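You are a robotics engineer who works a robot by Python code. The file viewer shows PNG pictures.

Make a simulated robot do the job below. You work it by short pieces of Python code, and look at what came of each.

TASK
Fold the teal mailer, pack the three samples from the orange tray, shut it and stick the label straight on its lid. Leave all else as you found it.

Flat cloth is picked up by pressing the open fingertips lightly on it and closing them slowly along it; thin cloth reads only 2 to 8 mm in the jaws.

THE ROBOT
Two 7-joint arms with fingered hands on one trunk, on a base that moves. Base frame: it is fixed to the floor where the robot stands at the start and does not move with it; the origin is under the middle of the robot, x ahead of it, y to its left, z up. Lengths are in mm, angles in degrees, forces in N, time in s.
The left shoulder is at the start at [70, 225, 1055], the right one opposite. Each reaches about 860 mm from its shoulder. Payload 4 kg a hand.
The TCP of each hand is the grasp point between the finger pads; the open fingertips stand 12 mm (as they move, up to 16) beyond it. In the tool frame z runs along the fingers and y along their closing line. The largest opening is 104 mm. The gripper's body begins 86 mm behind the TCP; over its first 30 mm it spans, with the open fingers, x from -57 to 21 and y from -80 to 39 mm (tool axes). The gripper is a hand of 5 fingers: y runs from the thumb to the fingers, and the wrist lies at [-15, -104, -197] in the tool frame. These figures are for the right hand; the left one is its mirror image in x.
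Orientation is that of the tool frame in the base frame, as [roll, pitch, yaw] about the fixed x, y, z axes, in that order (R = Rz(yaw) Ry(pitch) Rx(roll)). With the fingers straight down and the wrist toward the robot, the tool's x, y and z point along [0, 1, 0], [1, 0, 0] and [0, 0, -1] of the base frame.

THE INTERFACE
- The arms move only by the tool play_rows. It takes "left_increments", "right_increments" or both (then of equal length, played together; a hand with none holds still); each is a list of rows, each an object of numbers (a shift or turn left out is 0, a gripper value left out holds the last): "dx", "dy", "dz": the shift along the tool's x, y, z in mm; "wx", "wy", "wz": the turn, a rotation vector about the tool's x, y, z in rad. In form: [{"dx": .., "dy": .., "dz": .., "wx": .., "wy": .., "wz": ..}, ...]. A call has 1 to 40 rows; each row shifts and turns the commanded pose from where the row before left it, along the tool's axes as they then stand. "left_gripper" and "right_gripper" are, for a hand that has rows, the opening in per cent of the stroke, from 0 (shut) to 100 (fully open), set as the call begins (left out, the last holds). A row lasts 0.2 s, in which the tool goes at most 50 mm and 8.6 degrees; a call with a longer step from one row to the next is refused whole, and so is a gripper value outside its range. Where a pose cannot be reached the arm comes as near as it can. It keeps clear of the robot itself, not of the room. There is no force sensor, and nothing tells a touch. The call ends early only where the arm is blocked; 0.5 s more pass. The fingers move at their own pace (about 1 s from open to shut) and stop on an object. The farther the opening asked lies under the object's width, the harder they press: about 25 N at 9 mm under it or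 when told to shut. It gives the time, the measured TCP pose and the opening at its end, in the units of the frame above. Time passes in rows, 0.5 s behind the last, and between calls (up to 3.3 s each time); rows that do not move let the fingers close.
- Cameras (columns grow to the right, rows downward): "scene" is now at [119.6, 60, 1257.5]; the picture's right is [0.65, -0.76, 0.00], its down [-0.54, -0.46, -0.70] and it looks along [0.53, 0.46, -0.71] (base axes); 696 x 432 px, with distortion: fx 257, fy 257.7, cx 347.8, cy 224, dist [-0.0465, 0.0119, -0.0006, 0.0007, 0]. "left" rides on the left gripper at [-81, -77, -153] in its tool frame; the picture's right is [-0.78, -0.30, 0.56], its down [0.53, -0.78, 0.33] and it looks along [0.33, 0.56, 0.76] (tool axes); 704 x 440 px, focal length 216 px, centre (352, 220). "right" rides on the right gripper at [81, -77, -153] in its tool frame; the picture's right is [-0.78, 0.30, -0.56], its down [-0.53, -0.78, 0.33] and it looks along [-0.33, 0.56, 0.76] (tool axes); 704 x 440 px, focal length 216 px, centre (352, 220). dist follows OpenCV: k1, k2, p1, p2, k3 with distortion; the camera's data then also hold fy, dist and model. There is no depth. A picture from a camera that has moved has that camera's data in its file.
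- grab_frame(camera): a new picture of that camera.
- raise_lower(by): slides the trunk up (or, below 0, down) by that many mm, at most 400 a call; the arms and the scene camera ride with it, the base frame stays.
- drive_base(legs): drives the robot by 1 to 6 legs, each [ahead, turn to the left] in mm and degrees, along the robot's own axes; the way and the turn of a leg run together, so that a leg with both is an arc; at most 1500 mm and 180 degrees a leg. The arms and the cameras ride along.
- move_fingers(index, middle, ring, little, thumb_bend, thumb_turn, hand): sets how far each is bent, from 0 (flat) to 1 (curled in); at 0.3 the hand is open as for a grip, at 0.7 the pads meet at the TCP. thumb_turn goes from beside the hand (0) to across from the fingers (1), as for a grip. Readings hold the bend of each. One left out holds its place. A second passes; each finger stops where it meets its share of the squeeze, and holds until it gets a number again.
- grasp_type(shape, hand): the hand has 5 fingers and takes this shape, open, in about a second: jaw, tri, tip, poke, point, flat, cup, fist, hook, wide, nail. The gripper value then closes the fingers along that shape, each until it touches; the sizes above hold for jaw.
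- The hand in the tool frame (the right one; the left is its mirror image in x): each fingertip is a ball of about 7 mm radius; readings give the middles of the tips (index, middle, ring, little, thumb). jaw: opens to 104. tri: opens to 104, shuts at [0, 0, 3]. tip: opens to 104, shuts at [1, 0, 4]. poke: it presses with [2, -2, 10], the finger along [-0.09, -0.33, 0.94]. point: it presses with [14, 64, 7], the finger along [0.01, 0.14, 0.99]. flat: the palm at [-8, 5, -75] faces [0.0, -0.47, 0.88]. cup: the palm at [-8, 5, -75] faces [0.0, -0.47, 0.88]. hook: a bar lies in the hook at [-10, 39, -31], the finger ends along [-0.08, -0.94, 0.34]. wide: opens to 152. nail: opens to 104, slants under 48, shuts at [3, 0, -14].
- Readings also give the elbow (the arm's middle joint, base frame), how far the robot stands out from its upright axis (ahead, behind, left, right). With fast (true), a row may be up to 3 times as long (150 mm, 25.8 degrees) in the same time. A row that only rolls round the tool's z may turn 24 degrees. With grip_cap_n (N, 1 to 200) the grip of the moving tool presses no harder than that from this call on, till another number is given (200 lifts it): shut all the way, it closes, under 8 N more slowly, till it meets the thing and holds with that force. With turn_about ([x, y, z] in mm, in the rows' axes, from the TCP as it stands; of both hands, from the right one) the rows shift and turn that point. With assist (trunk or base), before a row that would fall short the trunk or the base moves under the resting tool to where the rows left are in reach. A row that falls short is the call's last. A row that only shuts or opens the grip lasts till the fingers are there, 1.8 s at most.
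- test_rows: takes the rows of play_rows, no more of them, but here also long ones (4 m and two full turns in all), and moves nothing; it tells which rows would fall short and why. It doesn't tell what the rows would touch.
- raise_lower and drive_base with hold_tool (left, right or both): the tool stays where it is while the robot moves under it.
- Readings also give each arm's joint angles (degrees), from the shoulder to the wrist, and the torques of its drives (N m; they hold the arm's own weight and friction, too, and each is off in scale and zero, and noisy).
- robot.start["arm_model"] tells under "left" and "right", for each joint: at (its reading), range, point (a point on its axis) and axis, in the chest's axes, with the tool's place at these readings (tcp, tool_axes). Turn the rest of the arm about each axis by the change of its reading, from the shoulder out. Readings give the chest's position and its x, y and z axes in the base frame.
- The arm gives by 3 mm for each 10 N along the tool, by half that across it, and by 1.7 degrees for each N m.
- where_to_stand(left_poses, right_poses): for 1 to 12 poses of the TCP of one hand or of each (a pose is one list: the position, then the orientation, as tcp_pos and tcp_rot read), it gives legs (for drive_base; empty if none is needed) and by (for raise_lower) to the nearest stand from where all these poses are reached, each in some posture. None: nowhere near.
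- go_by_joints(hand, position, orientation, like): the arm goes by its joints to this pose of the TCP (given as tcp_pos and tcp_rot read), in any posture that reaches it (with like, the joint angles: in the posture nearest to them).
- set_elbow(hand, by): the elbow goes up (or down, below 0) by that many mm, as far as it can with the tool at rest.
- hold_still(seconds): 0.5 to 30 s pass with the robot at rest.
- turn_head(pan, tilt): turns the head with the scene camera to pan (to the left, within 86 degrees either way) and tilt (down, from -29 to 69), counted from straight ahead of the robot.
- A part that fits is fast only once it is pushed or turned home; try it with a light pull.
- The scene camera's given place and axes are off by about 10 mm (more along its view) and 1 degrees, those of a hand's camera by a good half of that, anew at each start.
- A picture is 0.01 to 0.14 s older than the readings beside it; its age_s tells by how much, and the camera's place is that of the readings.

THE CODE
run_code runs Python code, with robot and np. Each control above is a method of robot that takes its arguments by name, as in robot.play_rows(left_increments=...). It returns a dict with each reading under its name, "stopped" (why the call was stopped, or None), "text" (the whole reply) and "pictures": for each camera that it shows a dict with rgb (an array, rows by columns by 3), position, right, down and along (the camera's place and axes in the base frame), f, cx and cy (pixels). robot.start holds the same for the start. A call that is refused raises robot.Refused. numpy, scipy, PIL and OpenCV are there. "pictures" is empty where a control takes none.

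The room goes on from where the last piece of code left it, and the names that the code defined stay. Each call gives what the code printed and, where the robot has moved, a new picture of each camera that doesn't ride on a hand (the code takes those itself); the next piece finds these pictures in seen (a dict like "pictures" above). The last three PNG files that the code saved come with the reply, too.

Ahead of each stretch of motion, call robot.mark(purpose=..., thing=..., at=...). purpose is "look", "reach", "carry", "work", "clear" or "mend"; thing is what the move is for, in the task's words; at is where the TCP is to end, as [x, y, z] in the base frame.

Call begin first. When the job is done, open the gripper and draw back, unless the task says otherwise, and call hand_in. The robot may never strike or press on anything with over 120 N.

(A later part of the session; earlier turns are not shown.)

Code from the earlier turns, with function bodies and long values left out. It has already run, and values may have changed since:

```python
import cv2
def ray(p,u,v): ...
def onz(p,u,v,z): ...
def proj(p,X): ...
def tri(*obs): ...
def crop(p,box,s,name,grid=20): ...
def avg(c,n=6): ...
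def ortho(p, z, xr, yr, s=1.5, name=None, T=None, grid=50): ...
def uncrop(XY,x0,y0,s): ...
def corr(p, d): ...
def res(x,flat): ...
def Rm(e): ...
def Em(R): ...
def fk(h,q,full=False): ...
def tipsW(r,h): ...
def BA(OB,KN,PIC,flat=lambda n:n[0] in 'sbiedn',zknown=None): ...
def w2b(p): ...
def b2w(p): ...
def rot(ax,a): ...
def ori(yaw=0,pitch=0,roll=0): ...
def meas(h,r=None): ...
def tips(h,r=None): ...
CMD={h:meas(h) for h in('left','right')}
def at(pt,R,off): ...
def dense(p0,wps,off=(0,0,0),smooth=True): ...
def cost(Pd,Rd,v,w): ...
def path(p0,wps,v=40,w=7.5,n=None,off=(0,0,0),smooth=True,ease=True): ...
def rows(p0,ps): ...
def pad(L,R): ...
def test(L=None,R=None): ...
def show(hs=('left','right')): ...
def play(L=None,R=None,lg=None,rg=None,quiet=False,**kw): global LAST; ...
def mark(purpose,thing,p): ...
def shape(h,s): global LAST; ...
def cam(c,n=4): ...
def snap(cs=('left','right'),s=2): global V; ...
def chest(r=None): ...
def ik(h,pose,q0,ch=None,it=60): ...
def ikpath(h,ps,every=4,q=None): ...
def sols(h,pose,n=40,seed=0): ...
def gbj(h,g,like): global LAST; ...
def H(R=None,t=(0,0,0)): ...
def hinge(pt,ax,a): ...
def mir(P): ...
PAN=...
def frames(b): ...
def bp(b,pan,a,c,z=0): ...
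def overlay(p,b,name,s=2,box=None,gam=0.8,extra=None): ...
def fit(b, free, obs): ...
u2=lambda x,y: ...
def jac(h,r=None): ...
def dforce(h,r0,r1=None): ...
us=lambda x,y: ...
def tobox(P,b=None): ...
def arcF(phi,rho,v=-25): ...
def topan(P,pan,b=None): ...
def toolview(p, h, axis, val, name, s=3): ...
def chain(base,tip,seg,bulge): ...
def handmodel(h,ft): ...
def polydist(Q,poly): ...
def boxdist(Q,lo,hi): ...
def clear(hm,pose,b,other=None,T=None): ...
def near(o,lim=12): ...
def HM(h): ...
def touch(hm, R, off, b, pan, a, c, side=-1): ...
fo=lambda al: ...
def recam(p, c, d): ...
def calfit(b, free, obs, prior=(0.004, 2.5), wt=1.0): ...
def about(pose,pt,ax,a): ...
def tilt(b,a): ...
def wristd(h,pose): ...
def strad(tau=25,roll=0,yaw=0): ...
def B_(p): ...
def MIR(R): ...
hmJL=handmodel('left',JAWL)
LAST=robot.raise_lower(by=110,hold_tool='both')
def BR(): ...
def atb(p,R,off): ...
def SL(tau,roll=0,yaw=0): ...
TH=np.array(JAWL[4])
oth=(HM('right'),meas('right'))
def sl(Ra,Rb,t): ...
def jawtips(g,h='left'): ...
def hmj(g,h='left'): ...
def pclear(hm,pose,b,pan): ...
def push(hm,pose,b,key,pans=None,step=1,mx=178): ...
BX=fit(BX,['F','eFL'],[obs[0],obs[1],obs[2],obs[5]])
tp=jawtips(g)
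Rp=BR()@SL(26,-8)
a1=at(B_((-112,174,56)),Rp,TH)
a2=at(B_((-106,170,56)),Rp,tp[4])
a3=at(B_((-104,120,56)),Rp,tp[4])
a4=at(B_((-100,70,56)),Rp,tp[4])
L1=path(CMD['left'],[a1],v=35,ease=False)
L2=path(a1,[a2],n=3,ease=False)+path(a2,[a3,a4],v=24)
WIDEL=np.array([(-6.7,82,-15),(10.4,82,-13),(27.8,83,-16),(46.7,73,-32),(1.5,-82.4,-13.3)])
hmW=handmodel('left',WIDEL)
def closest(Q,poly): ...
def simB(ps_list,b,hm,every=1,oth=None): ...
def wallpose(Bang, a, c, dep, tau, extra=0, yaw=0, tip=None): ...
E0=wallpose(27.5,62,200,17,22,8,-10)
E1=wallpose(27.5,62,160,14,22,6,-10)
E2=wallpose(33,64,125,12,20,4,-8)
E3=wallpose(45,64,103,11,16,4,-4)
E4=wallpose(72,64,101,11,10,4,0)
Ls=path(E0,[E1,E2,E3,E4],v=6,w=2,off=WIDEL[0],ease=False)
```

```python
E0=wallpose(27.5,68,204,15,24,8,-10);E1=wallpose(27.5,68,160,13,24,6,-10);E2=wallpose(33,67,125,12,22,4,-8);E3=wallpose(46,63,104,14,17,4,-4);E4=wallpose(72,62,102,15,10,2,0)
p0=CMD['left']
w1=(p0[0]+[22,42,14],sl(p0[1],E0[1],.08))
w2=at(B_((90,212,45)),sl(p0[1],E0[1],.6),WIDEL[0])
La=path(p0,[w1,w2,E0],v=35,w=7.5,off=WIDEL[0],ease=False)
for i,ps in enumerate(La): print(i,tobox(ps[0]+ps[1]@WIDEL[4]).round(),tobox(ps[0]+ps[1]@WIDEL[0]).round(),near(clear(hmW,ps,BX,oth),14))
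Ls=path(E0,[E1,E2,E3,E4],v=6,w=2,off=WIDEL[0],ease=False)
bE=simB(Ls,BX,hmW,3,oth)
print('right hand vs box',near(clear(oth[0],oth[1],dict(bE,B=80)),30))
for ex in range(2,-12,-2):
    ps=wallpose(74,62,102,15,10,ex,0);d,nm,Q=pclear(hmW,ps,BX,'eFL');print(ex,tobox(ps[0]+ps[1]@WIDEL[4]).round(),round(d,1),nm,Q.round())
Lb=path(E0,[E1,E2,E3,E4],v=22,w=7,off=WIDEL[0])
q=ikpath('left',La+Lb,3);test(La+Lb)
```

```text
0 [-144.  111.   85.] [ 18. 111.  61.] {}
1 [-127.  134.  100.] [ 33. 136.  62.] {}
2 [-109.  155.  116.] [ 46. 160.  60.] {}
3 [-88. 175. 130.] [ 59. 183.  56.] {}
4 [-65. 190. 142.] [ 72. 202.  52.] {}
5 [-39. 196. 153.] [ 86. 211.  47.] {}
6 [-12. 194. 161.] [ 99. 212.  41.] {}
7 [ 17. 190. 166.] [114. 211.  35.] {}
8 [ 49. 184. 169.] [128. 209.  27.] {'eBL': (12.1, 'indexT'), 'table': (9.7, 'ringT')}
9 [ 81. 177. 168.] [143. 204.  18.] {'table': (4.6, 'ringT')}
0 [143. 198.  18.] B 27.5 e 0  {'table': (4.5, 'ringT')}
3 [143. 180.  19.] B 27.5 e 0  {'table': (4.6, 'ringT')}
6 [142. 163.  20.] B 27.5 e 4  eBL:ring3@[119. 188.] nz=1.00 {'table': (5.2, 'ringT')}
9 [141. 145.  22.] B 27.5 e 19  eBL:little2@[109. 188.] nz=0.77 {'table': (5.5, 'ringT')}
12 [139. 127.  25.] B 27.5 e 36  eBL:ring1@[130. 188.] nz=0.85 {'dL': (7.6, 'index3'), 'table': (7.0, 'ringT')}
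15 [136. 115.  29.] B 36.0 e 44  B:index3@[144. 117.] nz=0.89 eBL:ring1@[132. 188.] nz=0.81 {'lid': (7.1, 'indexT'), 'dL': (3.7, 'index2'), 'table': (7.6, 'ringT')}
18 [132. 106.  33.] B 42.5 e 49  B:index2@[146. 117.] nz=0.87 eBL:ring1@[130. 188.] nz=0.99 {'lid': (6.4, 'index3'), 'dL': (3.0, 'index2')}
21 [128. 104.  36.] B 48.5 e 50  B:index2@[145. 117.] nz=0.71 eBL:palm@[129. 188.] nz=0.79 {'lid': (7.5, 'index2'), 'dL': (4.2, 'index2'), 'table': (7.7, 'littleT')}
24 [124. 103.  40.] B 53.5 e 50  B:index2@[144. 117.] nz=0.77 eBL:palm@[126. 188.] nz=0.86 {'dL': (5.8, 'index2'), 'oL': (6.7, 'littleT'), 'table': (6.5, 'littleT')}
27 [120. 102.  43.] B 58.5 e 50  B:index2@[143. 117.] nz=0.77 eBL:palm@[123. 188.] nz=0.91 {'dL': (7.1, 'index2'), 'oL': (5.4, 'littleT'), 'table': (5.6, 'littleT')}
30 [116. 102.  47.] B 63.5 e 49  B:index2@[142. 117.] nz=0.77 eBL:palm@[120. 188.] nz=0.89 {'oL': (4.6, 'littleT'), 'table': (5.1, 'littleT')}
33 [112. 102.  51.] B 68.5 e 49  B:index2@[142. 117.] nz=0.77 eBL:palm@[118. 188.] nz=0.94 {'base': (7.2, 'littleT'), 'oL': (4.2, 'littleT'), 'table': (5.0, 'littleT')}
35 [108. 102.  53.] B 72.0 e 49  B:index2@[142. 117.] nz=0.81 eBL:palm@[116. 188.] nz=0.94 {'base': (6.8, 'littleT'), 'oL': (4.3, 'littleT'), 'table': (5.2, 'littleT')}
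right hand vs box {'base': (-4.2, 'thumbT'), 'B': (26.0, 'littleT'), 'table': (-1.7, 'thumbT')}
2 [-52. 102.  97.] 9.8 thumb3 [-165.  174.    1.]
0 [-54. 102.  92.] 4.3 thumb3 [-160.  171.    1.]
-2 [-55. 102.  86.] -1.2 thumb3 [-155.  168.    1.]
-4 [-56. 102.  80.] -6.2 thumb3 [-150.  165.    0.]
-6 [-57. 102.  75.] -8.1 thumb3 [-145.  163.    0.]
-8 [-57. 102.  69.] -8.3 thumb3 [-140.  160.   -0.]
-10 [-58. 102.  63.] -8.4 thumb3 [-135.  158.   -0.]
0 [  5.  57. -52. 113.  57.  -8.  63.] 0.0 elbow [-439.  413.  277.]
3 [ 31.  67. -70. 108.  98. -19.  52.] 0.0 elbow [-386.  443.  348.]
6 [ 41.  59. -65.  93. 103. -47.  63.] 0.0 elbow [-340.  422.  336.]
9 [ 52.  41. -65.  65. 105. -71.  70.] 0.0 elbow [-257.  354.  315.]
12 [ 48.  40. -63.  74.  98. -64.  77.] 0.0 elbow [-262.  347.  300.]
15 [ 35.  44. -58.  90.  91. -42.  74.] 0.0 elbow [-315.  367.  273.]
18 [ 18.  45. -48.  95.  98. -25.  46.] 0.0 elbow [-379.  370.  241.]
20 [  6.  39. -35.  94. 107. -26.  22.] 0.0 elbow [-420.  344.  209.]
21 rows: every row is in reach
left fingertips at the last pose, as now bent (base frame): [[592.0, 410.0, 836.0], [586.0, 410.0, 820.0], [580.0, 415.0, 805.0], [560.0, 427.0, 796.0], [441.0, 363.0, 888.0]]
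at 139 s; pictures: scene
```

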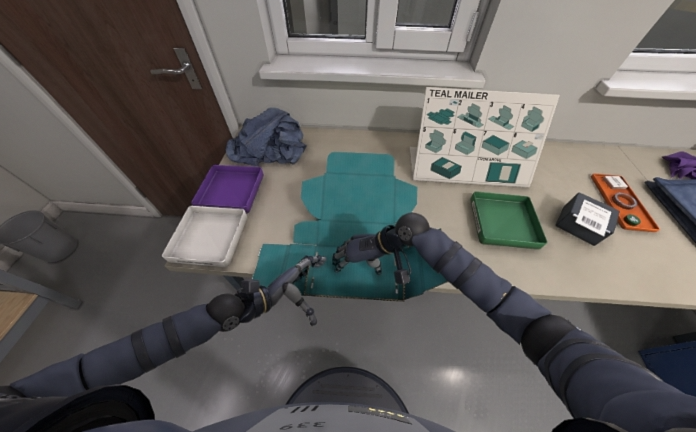

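```python
La=path(p0,[w1,w2,E0],v=35,w=7.5,off=WIDEL[0])
mark('reach','back wall of the teal mailer',E0[0])
play(La)
print(LAST['left_fingertips'],LAST['left_bend'])
snap([])
overlay(V['right'],BX,'right.png');overlay(V['left'],BX,'left.png');overlay(V['scene'],BX,'scene.png',5,(230,140,460,320))
```

```text
t 141.7 rows 11 chest z 1255.5
left tcp [ 17.8 107.5  85.4] err [-0.4  0.4 -1.8] rot err [-0.   0.1 -0. ] open 151.5 wide elbow [-253.  355.  317.]
   tips [[54.7, 134.0, 13.6], [39.3, 138.4, 8.5], [25.6, 148.9, 5.7], [12.9, 169.9, 15.6], [-5.0, 106.0, 167.0]]
   q [52.1, 41.3, -65.8, 64.9, 105.3, -70.6, 70.0] tau [17.02, 5.79, 4.66, 1.6, 0.47, 0.19, 0.02]
right tcp [-80.4 -81.4   6.3] err [ 2.5  1.6 13.3] rot err [ 1.7 -0.8  0. ] open 93.1 jaw elbow [-287. -411.  205.]
   tips [[-85.3, -25.3, 5.0], [-68.4, -24.1, 4.0], [-51.0, -25.0, 8.1], [-37.4, -27.3, 26.8], [-81.9, -139.0, 3.1]]
   q [29.3, 22.9, -51.9, 90.0, 63.5, -63.4, -47.6] tau [2.04, 3.66, -1.14, -2.05, -1.64, -0.69, -0.17]
[[-5.8, 83.4, -15.2], [10.9, 83.9, -12.9], [27.8, 84.0, -17.3], [44.8, 74.5, -35.2], [0.5, -83.5, -14.7]] [0.14, 0.16, 0.12, 0.02, 0.0, 1.0]
at 142 s; pictures: scene, right.png, left.png, scene.png
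```

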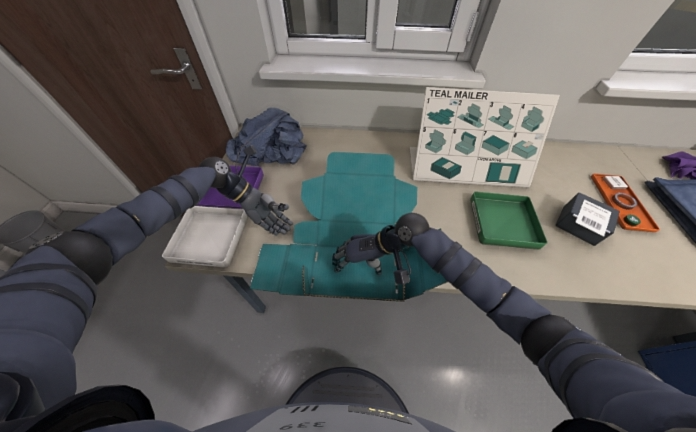

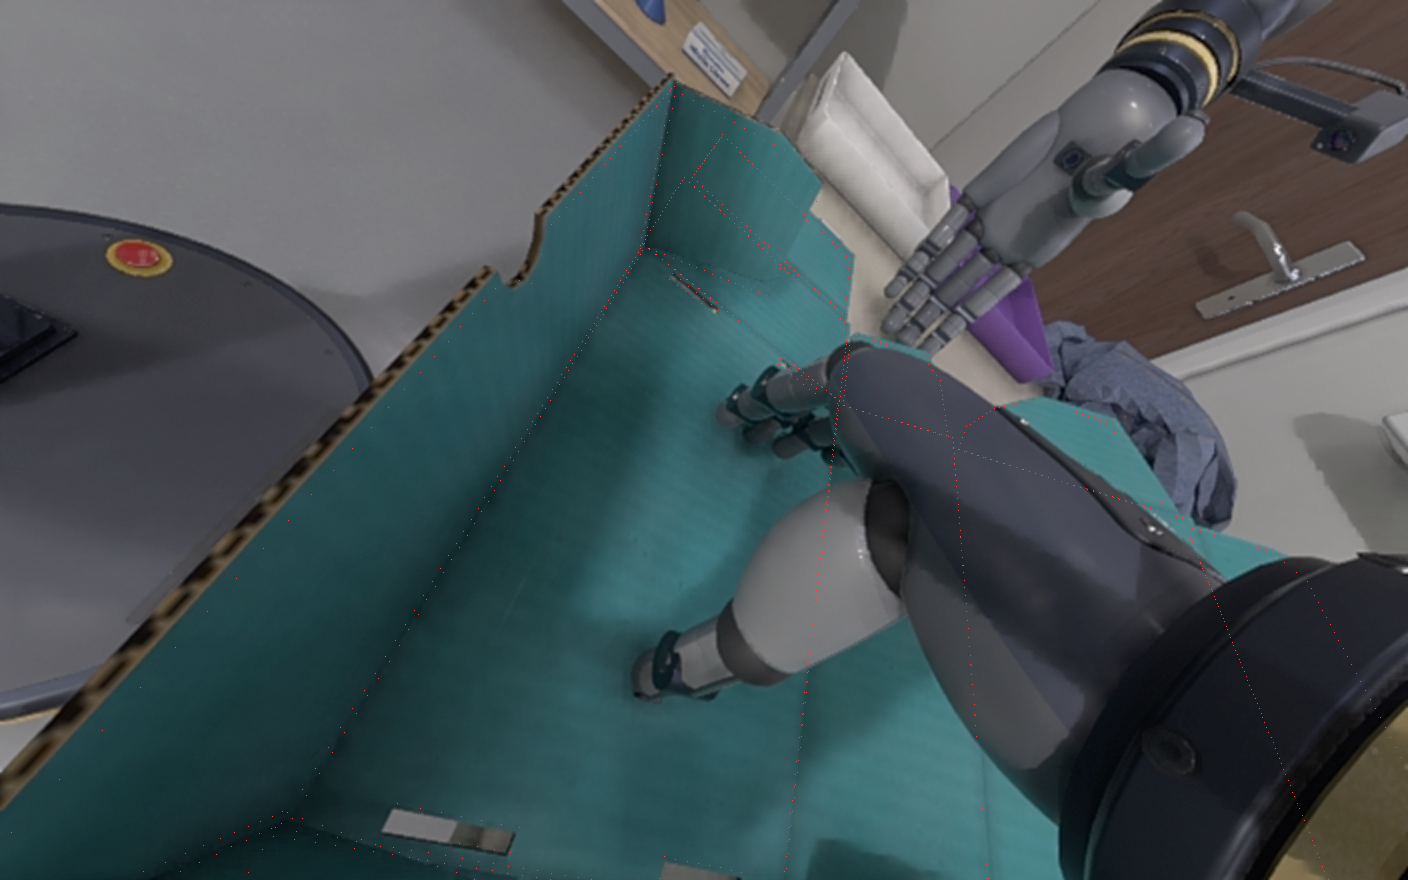

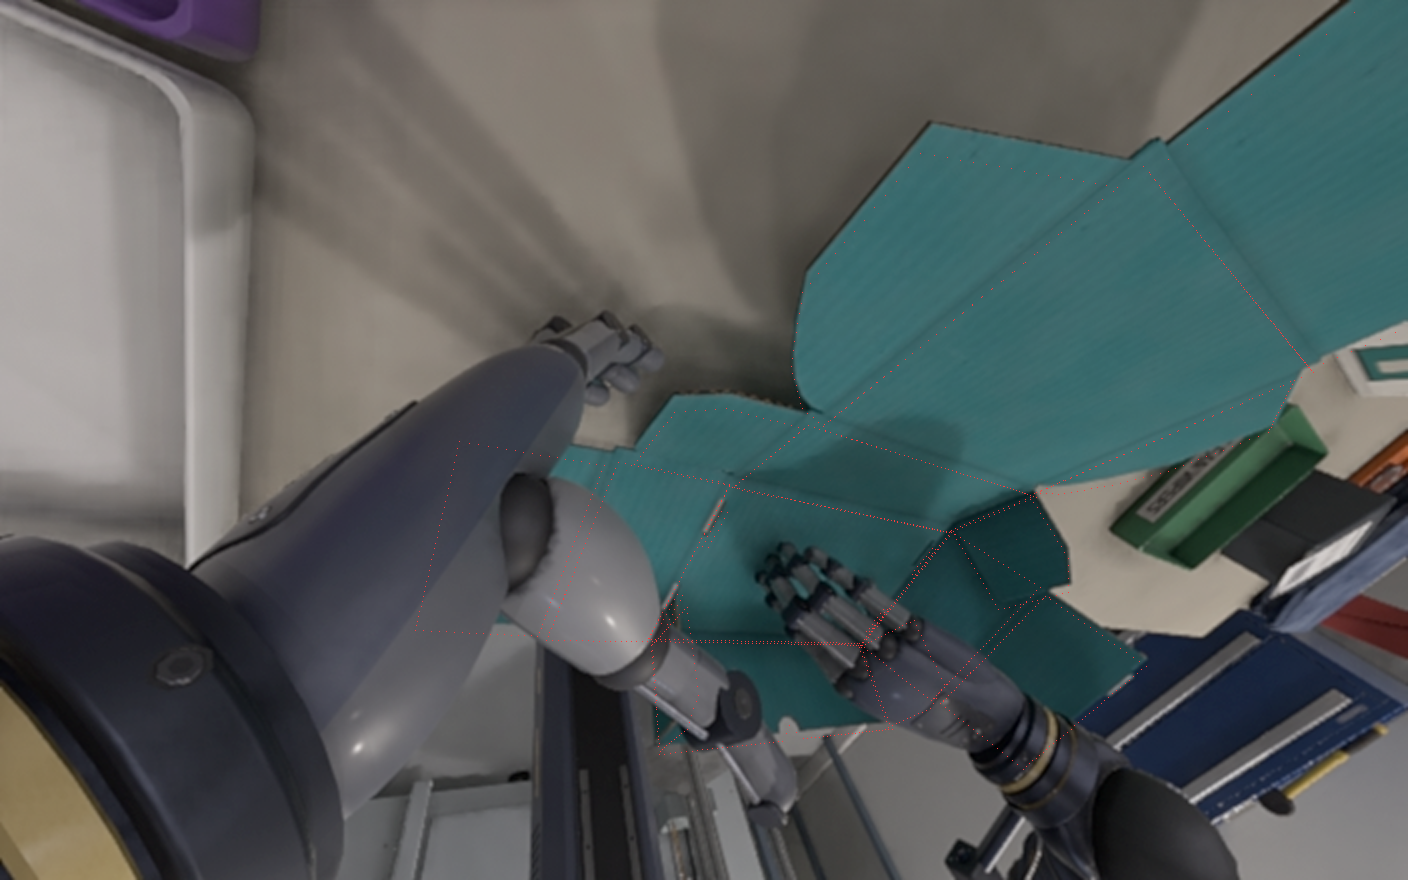

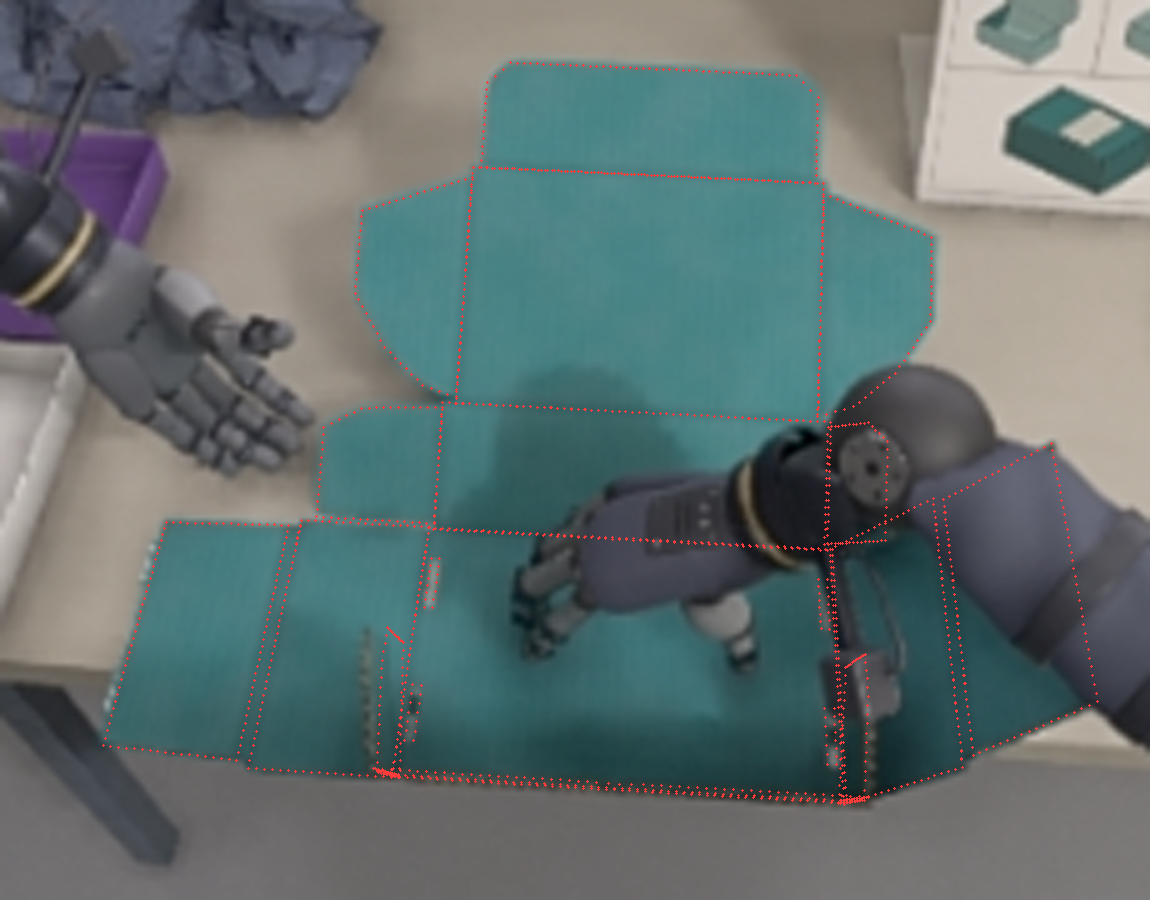

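```python
WIDEL=np.array(LAST['left_fingertips']);hmW=handmodel('left',WIDEL);BX['eFL']=77
up=lambda ps,dz:(ps[0]+[0,0,dz],ps[1])
E1=up(wallpose(27.5,68,160,14,24,6,-10),1.5);E2=up(wallpose(33,67,125,13,22,4,-8),1.5);E3=up(wallpose(46,63,104,15,17,4,-4),1.5);E4=up(wallpose(73,62,102,15,10,3,0),1.5)
Ls=path(CMD['left'],[E1,E2,E3,E4],v=6,w=2,off=WIDEL[0],ease=False)
bE=simB(Ls,BX,hmW,5,oth)
Lb=path(CMD['left'],[E1,E2,E3,E4],v=18,w=5.5,off=WIDEL[0])
mark('work','back wall of the teal mailer',E4[0])
r0=LAST
play(Lb)
print(LAST['left_fingertips'],LAST['left_bend'])
BX=dict(bE);snap([])
overlay(V['right'],BX,'right.png');overlay(V['left'],BX,'left.png');overlay(V['scene'],BX,'scene.png',4,(210,80,480,320))
```

```text
0 [143. 199.  17.] B 27.5 e 0  {'table': (4.1, 'ringT')}
5 [143. 169.  19.] B 27.5 e 3  eBL:ring3@[118. 188.] nz=0.96 {'table': (6.0, 'ringT')}
10 [141. 140.  24.] B 27.5 e 22  eBL:little2@[114. 188.] nz=0.64 {'table': (7.7, 'ringT')}
15 [136. 115.  30.] B 36.0 e 45  B:index3@[145. 117.] nz=0.89 eBL:ring1@[134. 188.] nz=0.76 {'lid': (6.5, 'indexT'), 'dL': (2.6, 'index2')}
20 [130. 104.  36.] B 48.0 e 51  B:index2@[147. 117.] nz=0.71 eBL:palm@[133. 188.] nz=0.82 {'lid': (7.0, 'index2'), 'dL': (2.0, 'index2')}
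25 [123. 103.  42.] B 56.5 e 50  B:index2@[145. 117.] nz=0.81 eBL:palm@[128. 188.] nz=0.86 {'lid': (7.8, 'index2'), 'dL': (4.6, 'index2')}
30 [116. 102.  49.] B 65.5 e 50  B:index2@[143. 117.] nz=0.87 eBL:palm@[124. 188.] nz=0.91 {'dL': (6.4, 'index2')}
35 [108. 102.  55.] B 74.5 e 50  B:index2@[144. 117.] nz=0.81 eBL:palm@[121. 188.] nz=0.94 {'dL': (6.9, 'index2')}
t 145.0 rows 14 chest z 1255.7
left tcp [-58.2  16.5  74.7] err [ 0.6  2.1 -0.3] rot err [ 0.3 -0.2  0.2] open 151.6 wide elbow [-405.  362.  223.]
   tips [[21.5, 31.2, 55.3], [17.5, 33.2, 38.4], [11.8, 40.6, 23.4], [0.6, 63.9, 12.7], [-136.4, 29.0, 105.0]]
   q [9.9, 43.0, -42.3, 95.0, 113.3, -21.2, 20.0] tau [8.71, 4.61, 3.3, 4.34, 0.42, -0.77, -0.33]
right tcp [-80.2 -81.1   6.2] err [ 2.7  1.9 13.2] rot err [ 1.5 -0.8 -0.1] open 92.3 jaw elbow [-287. -413.  204.]
   tips [[-85.0, -24.9, 4.7], [-67.8, -25.7, 4.1], [-50.7, -24.7, 7.8], [-37.1, -27.0, 26.5], [-81.7, -138.7, 3.2]]
   q [29.4, 22.9, -51.9, 90.2, 63.3, -63.6, -47.2] tau [2.17, 4.14, -1.43, -2.06, -1.75, -0.58, -0.18]
[[-6.4, 81.9, -13.9], [10.9, 83.9, -12.9], [28.0, 83.8, -17.5], [45.7, 77.4, -38.2], [0.5, -83.5, -14.7]] [0.14, 0.16, 0.13, 0.0, 0.0, 1.0]
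at 146 s; pictures: scene, right.png, left.png, scene.png
```

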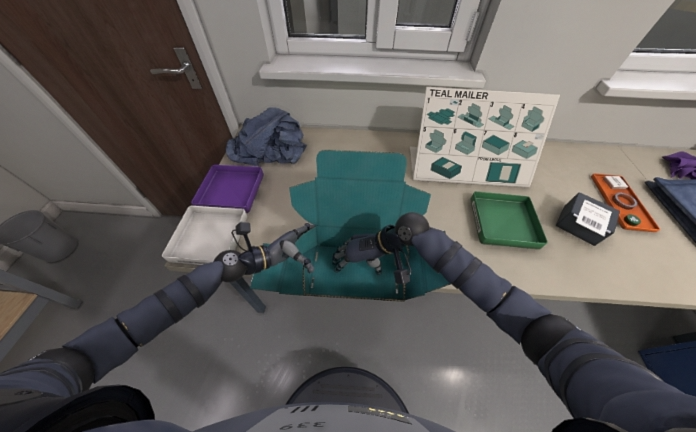

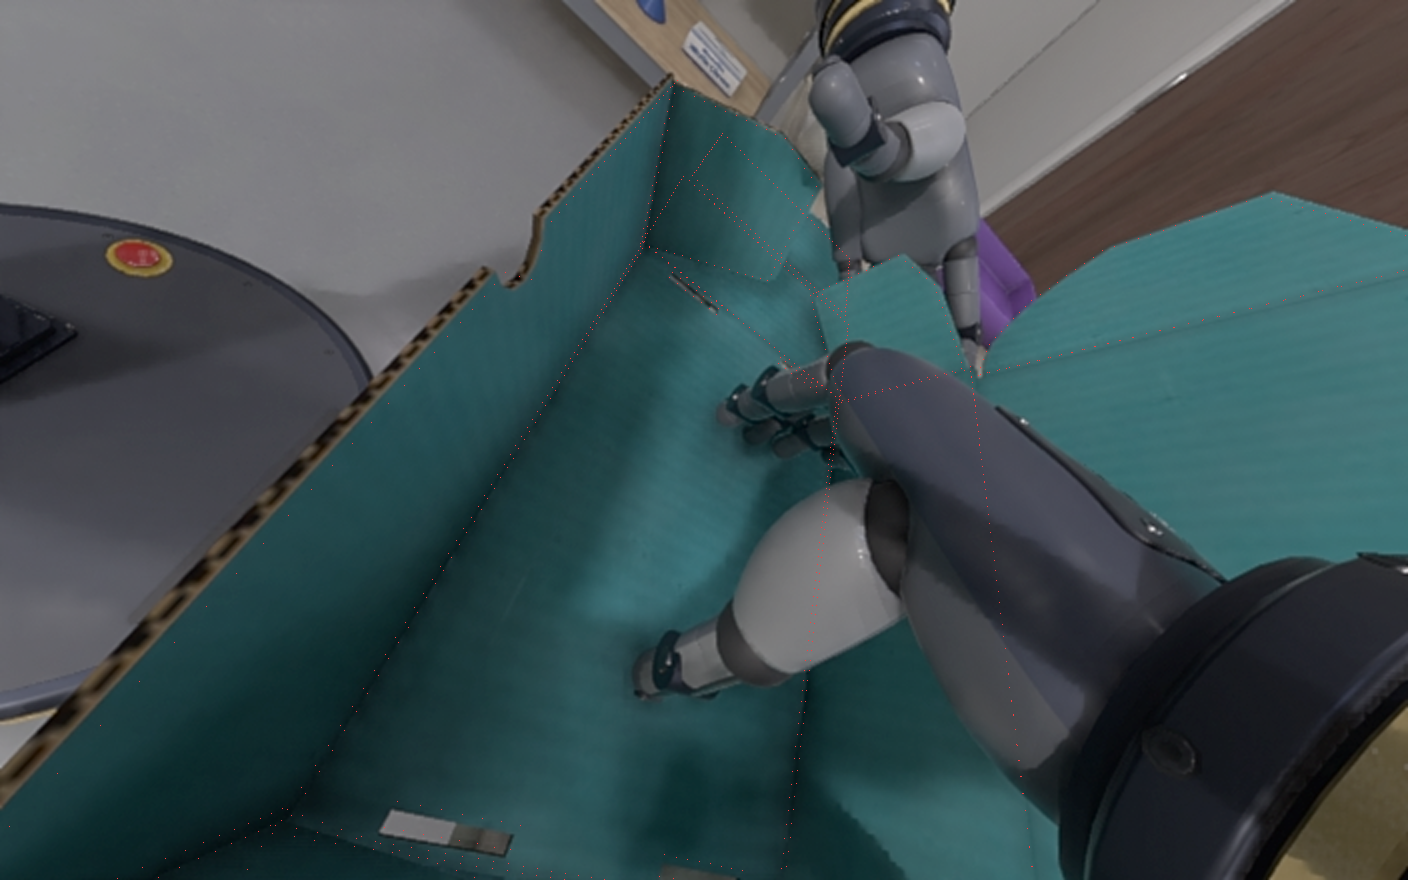

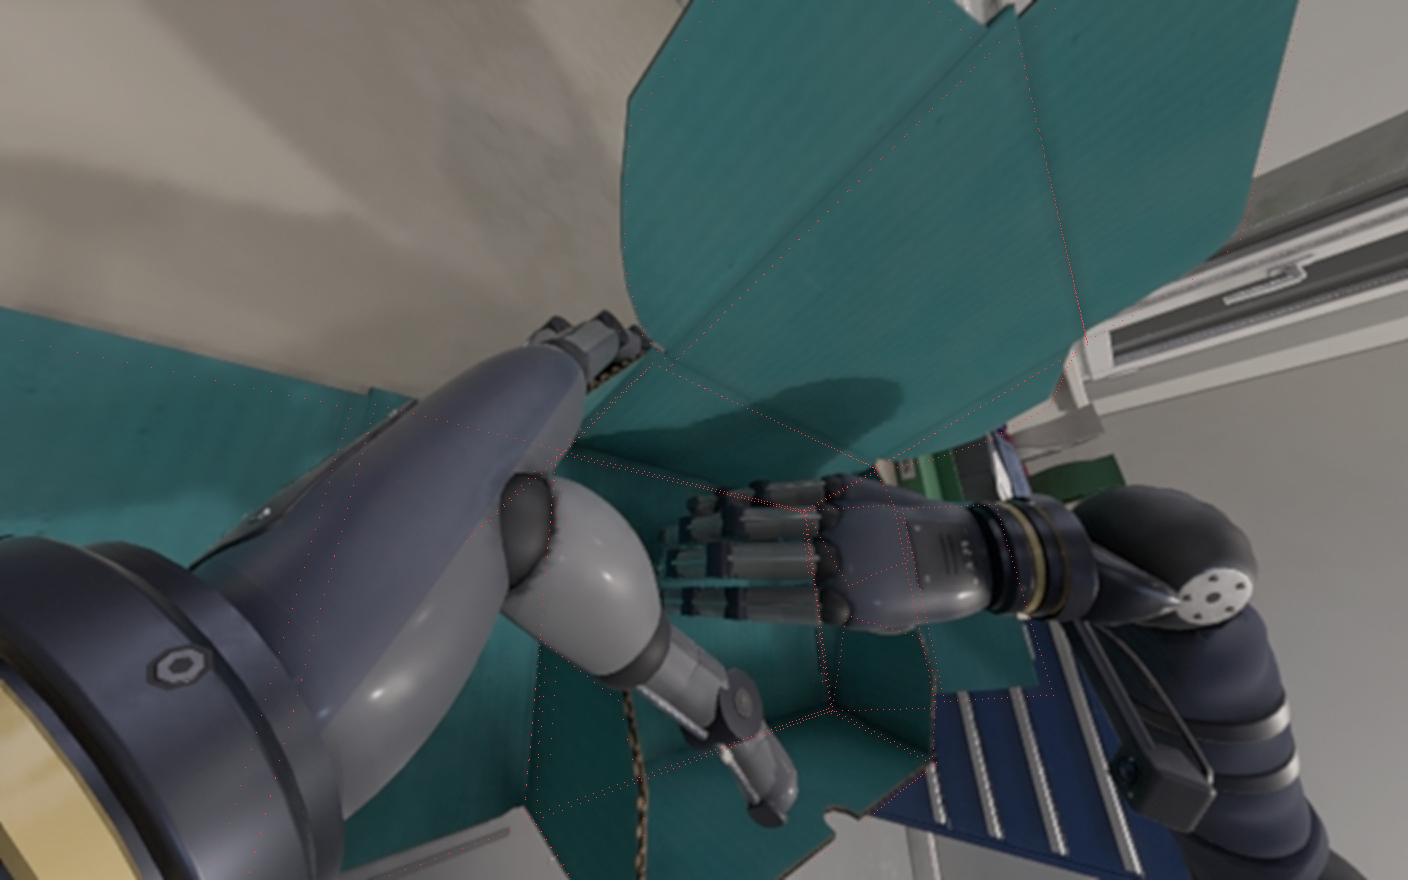

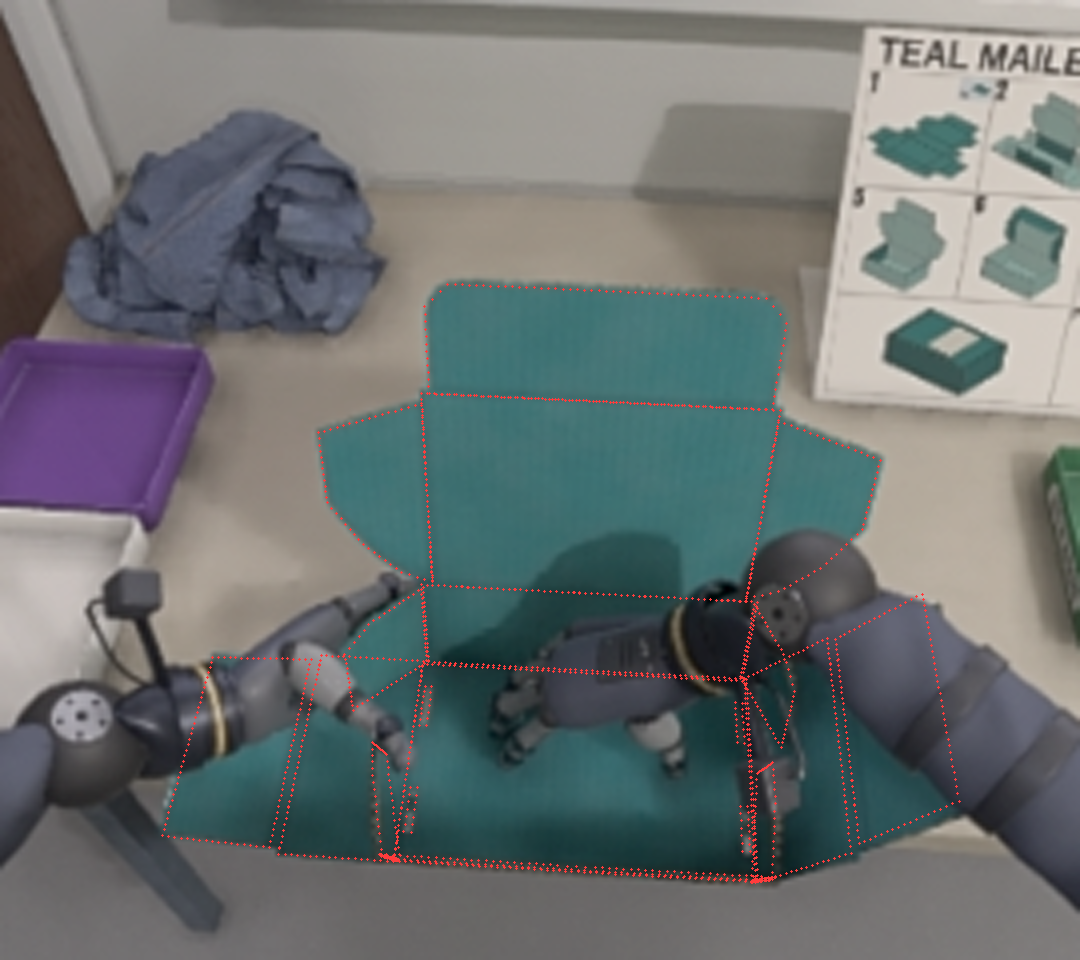

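```python
obs=[(V['right'],'F',-152,117,u2(672,77)),(V['right'],'eFL',-80,188,u2(769,281)),(V['right'],'eFL',-134,188,u2(821,184)),(V['right'],'eFL',-147,166,u2(779,128)),(V['left'],'F',-152,-117,u2(932,763)),(V['left'],'oL',-77,120,u2(526,807)),(V['left'],'iR',-70,-278,u2(1038,686)),(V['left'],'oL',77,197,u2(371,389)),(V['left'],'dL',218,176,u2(629,99)),(V['right'],'dL',271,176,u2(1276,193)),(V['right'],'dL',218,176,u2(1114,247))]
b=fit(BX,['F','eFL','oR','B','u','v'],obs)
BX.update(F=b['F'],eFL=b['eFL'],oR=b['oR'])
cur=CMD['left'];ixp=cur[0]+cur[1]@WIDEL[0]
for du,yaw in[(0,0),(-4,0),(-4,4),(-6,4),(-6,6),(-9,5)]:
    ps=about(cur,ixp,(0,0,1),-yaw);ps=(ps[0]+[du,0,0],ps[1])
    for r in np.arange(0,15,.25):
        p2=about(ps,ixp+[du,0,0],BR()[:,1],-r);d,nm,Q=pclear(hmW,p2,BX,'eFL')
        if d<=0: break
    print(du,yaw,r,'thumb',tobox(p2[0]+p2[1]@WIDEL[4]).round(),nm,closest(Q,PAN['eFL'][3]).round(),'B',push(hmW,p2,BX,'B',step=.5)[0]['B'])
crop(V['left'],(280,280,420,440),6,'a.png');crop(V['right'],(320,20,460,160),6,'b.png')
```

```text
{'F': 65.9, 'eFL': 82.8, 'oR': 47.1, 'B': 75.9, 'u': -77.5, 'v': -72.1} res [2.2 5.3 2.3 3.  1.3 3.3 1.5 1.  6.  6.  4.4]
0 0 6.5 thumb [-56. 103.  88.] thumb2 [-144.  172.   -2.] B 74.5
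-4 0 6.5 thumb [-60. 103.  88.] thumb2 [-146.  168.   -3.] B 78.0
-4 4 6.0 thumb [-59. 114.  90.] thumb3 [-146.  167.    0.] B 77.0
-6 4 6.0 thumb [-61. 114.  90.] thumb3 [-147.  166.    0.] B 78.5
-6 6 5.75 thumb [-61. 119.  90.] thumbT [-147.  166.    0.] B 78.0
-9 5 5.75 thumb [-64. 117.  90.] thumb3 [-147.  166.   -0.] B 80.5
at 146 s; pictures: a.png, b.png
```

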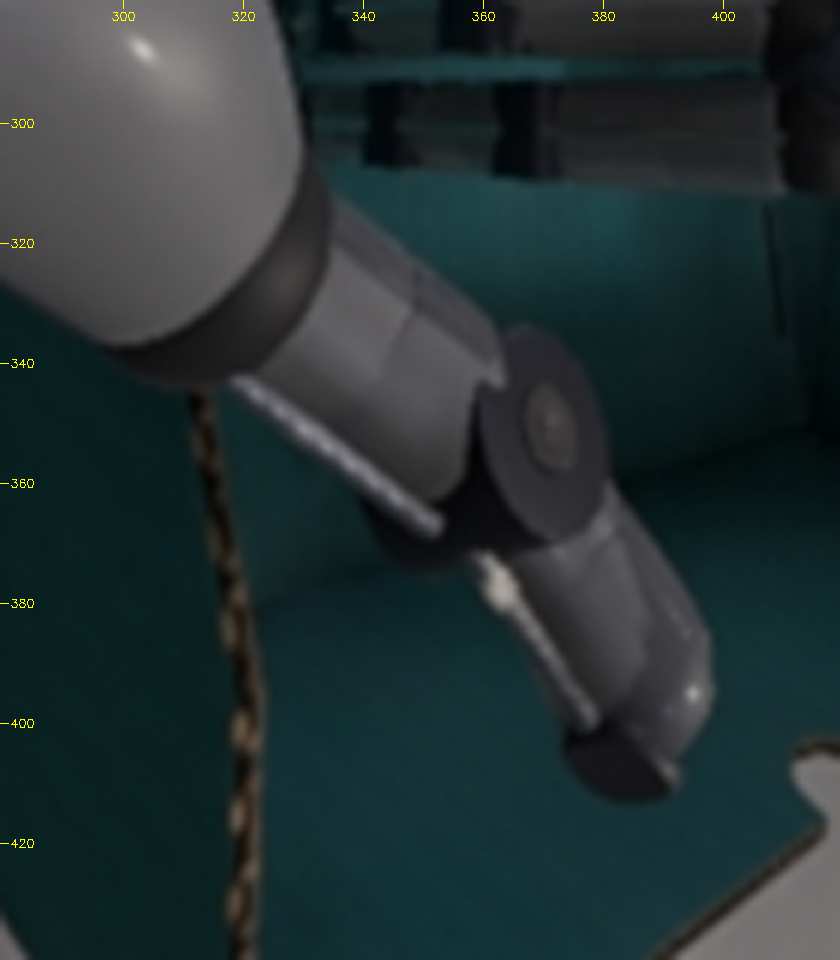

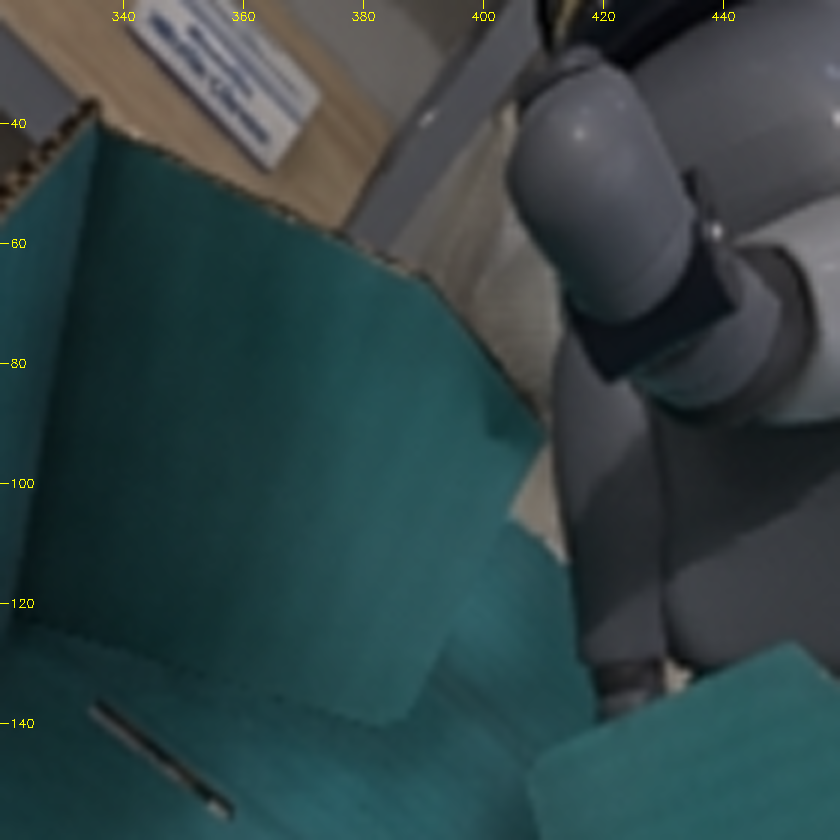

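```python
BX.update(F=71.5,eFL=78,B=75)
du,yaw=-7,3.5
ps=about(cur,ixp,(0,0,1),-yaw);ps=(ps[0]+[du,0,0],ps[1]);piv=ixp+[du,0,0]
for r in np.arange(0,15,.1):
    p2=about(ps,piv,BR()[:,1],-r);d,nm,Q=pclear(hmW,p2,BX,'eFL')
    if d<=0: break
cp=closest(Q,PAN['eFL'][3]);print(r,nm,cp,tobox(p2[0]+p2[1]@WIDEL[4]).round())
c0=bp(BX,'eFL',*cp)
def dragpose(F,pre,fw=0):
    d=bp(dict(BX,F=F,eFL=78+(F-71.5)*.2),'eFL',*cp)-c0
    q=(p2[0]+[d[0]+fw,d[1],0],p2[1]);pv=piv+[d[0]+fw,d[1],0]
    return about(q,pv,BR()[:,1],np.degrees((d[2]-pre)/158))
G0=about(ps,piv,BR()[:,1],-r*.5);G1=dragpose(71.5,2);G2=dragpose(79,5,.5);G3=dragpose(87,7,1)
for g in(G1,G2,G3):
    bb=push(hmW,g,dict(BX,B=40),'B',['B','lid','dL'],step=.5)
    print(tobox(g[0]+g[1]@WIDEL[4]).round(),tobox(g[0]+g[1]@WIDEL[0]).round(),bb[0]['B'],bb[1],near(clear(hmW,g,bb[0],oth),8))
L=path(cur,[G0,G1],n=3,ease=False)+path(G1,[G2,G3],n=4,ease=False)
test(L)
mark('work','front wall of the teal mailer',G3[0])
r0=LAST
play(L);dforce('left',r0)
print(LAST['left_fingertips'],LAST['left_bend'])
BX.update(F=87,eFL=81,B=bb[0]['B']);snap([])
overlay(V['right'],BX,'right.png');overlay(V['left'],BX,'left.png');overlay(V['scene'],BX,'scene.png',4,(210,80,480,320))
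```

```text
7.300000000000001 thumb3 [-147.37857807  159.81655811    0.        ] [-63. 112.  86.]
[-64. 112.  84.] [101. 102.  55.] 79.5 ('B', 'index2', array([141., 122.,  -9.])) {'B': (0.1, 'index2'), 'eFL': (-1.9, 'thumb3'), 'eBL': (0.1, 'index2'), 'oL': (6.8, 'littleT'), 'table': (7.6, 'littleT')}
[-54. 111.  78.] [112. 101.  55.] 71.0 ('B', 'index2', array([145., 121., -10.])) {'B': (0.3, 'index2'), 'lid': (6.8, 'index2'), 'eFL': (-8.8, 'thumb3'), 'eBL': (0.3, 'index2'), 'dL': (6.8, 'index2'), 'table': (7.0, 'littleT')}
[-43. 110.  71.] [123. 100.  55.] 63.0 ('B', 'index2', array([150., 120., -10.])) {'B': (0.1, 'index2'), 'lid': (4.3, 'index2'), 'eFL': (-7.9, 'thumb2'), 'eBL': (0.1, 'index2'), 'dL': (2.3, 'index2'), 'table': (6.4, 'littleT')}
7 rows: every row is in reach
left fingertips at the last pose, as now bent (base frame): [[604.0, 412.0, 840.0], [603.0, 413.0, 823.0], [599.0, 419.0, 807.0], [587.0, 441.0, 794.0], [445.0, 372.0, 855.0]]
t 147.8 rows 7 chest z 1254.9
left tcp [-44.3  23.3  56.7] err [2.5 5.8 0. ] rot err [ 0.9 -0.1  0.7] open 151.4 wide elbow [-416.  317.  190.]
   tips [[38.4, 34.2, 53.9], [38.2, 36.2, 37.9], [36.2, 44.3, 22.3], [28.8, 68.3, 10.0], [-127.6, 41.3, 68.7]]
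   q [5.7, 32.7, -29.6, 84.9, 119.6, -33.0, -6.8] tau [6.74, 2.3, 0.83, 3.88, 0.09, -1.02, -0.23]
right tcp [-80.4 -81.3   6.1] err [ 2.5  1.7 13.1] rot err [ 1.3 -0.9 -0.1] open 92.2 jaw elbow [-282. -417.  204.]
   tips [[-85.2, -25.2, 4.4], [-68.5, -24.7, 4.3], [-50.9, -25.0, 7.5], [-37.4, -27.2, 26.3], [-81.5, -138.2, 2.6]]
   q [29.4, 22.9, -51.9, 90.1, 63.3, -63.6, -47.3] tau [2.76, 3.0, -1.64, -2.08, -1.61, -0.85, -0.05]
left dF on hand [-0.7  5.7  4. ] dtau [-1.97 -2.31 -2.47 -0.46 -0.33 -0.25  0.1 ]
[[-5.1, 82.1, -14.1], [10.9, 83.9, -12.9], [28.0, 83.8, -17.5], [45.7, 77.4, -38.2], [2.1, -84.5, -15.9]] [0.14, 0.16, 0.13, 0.0, 0.0, 1.0]
at 148 s; pictures: scene, right.png, left.png, scene.png
```

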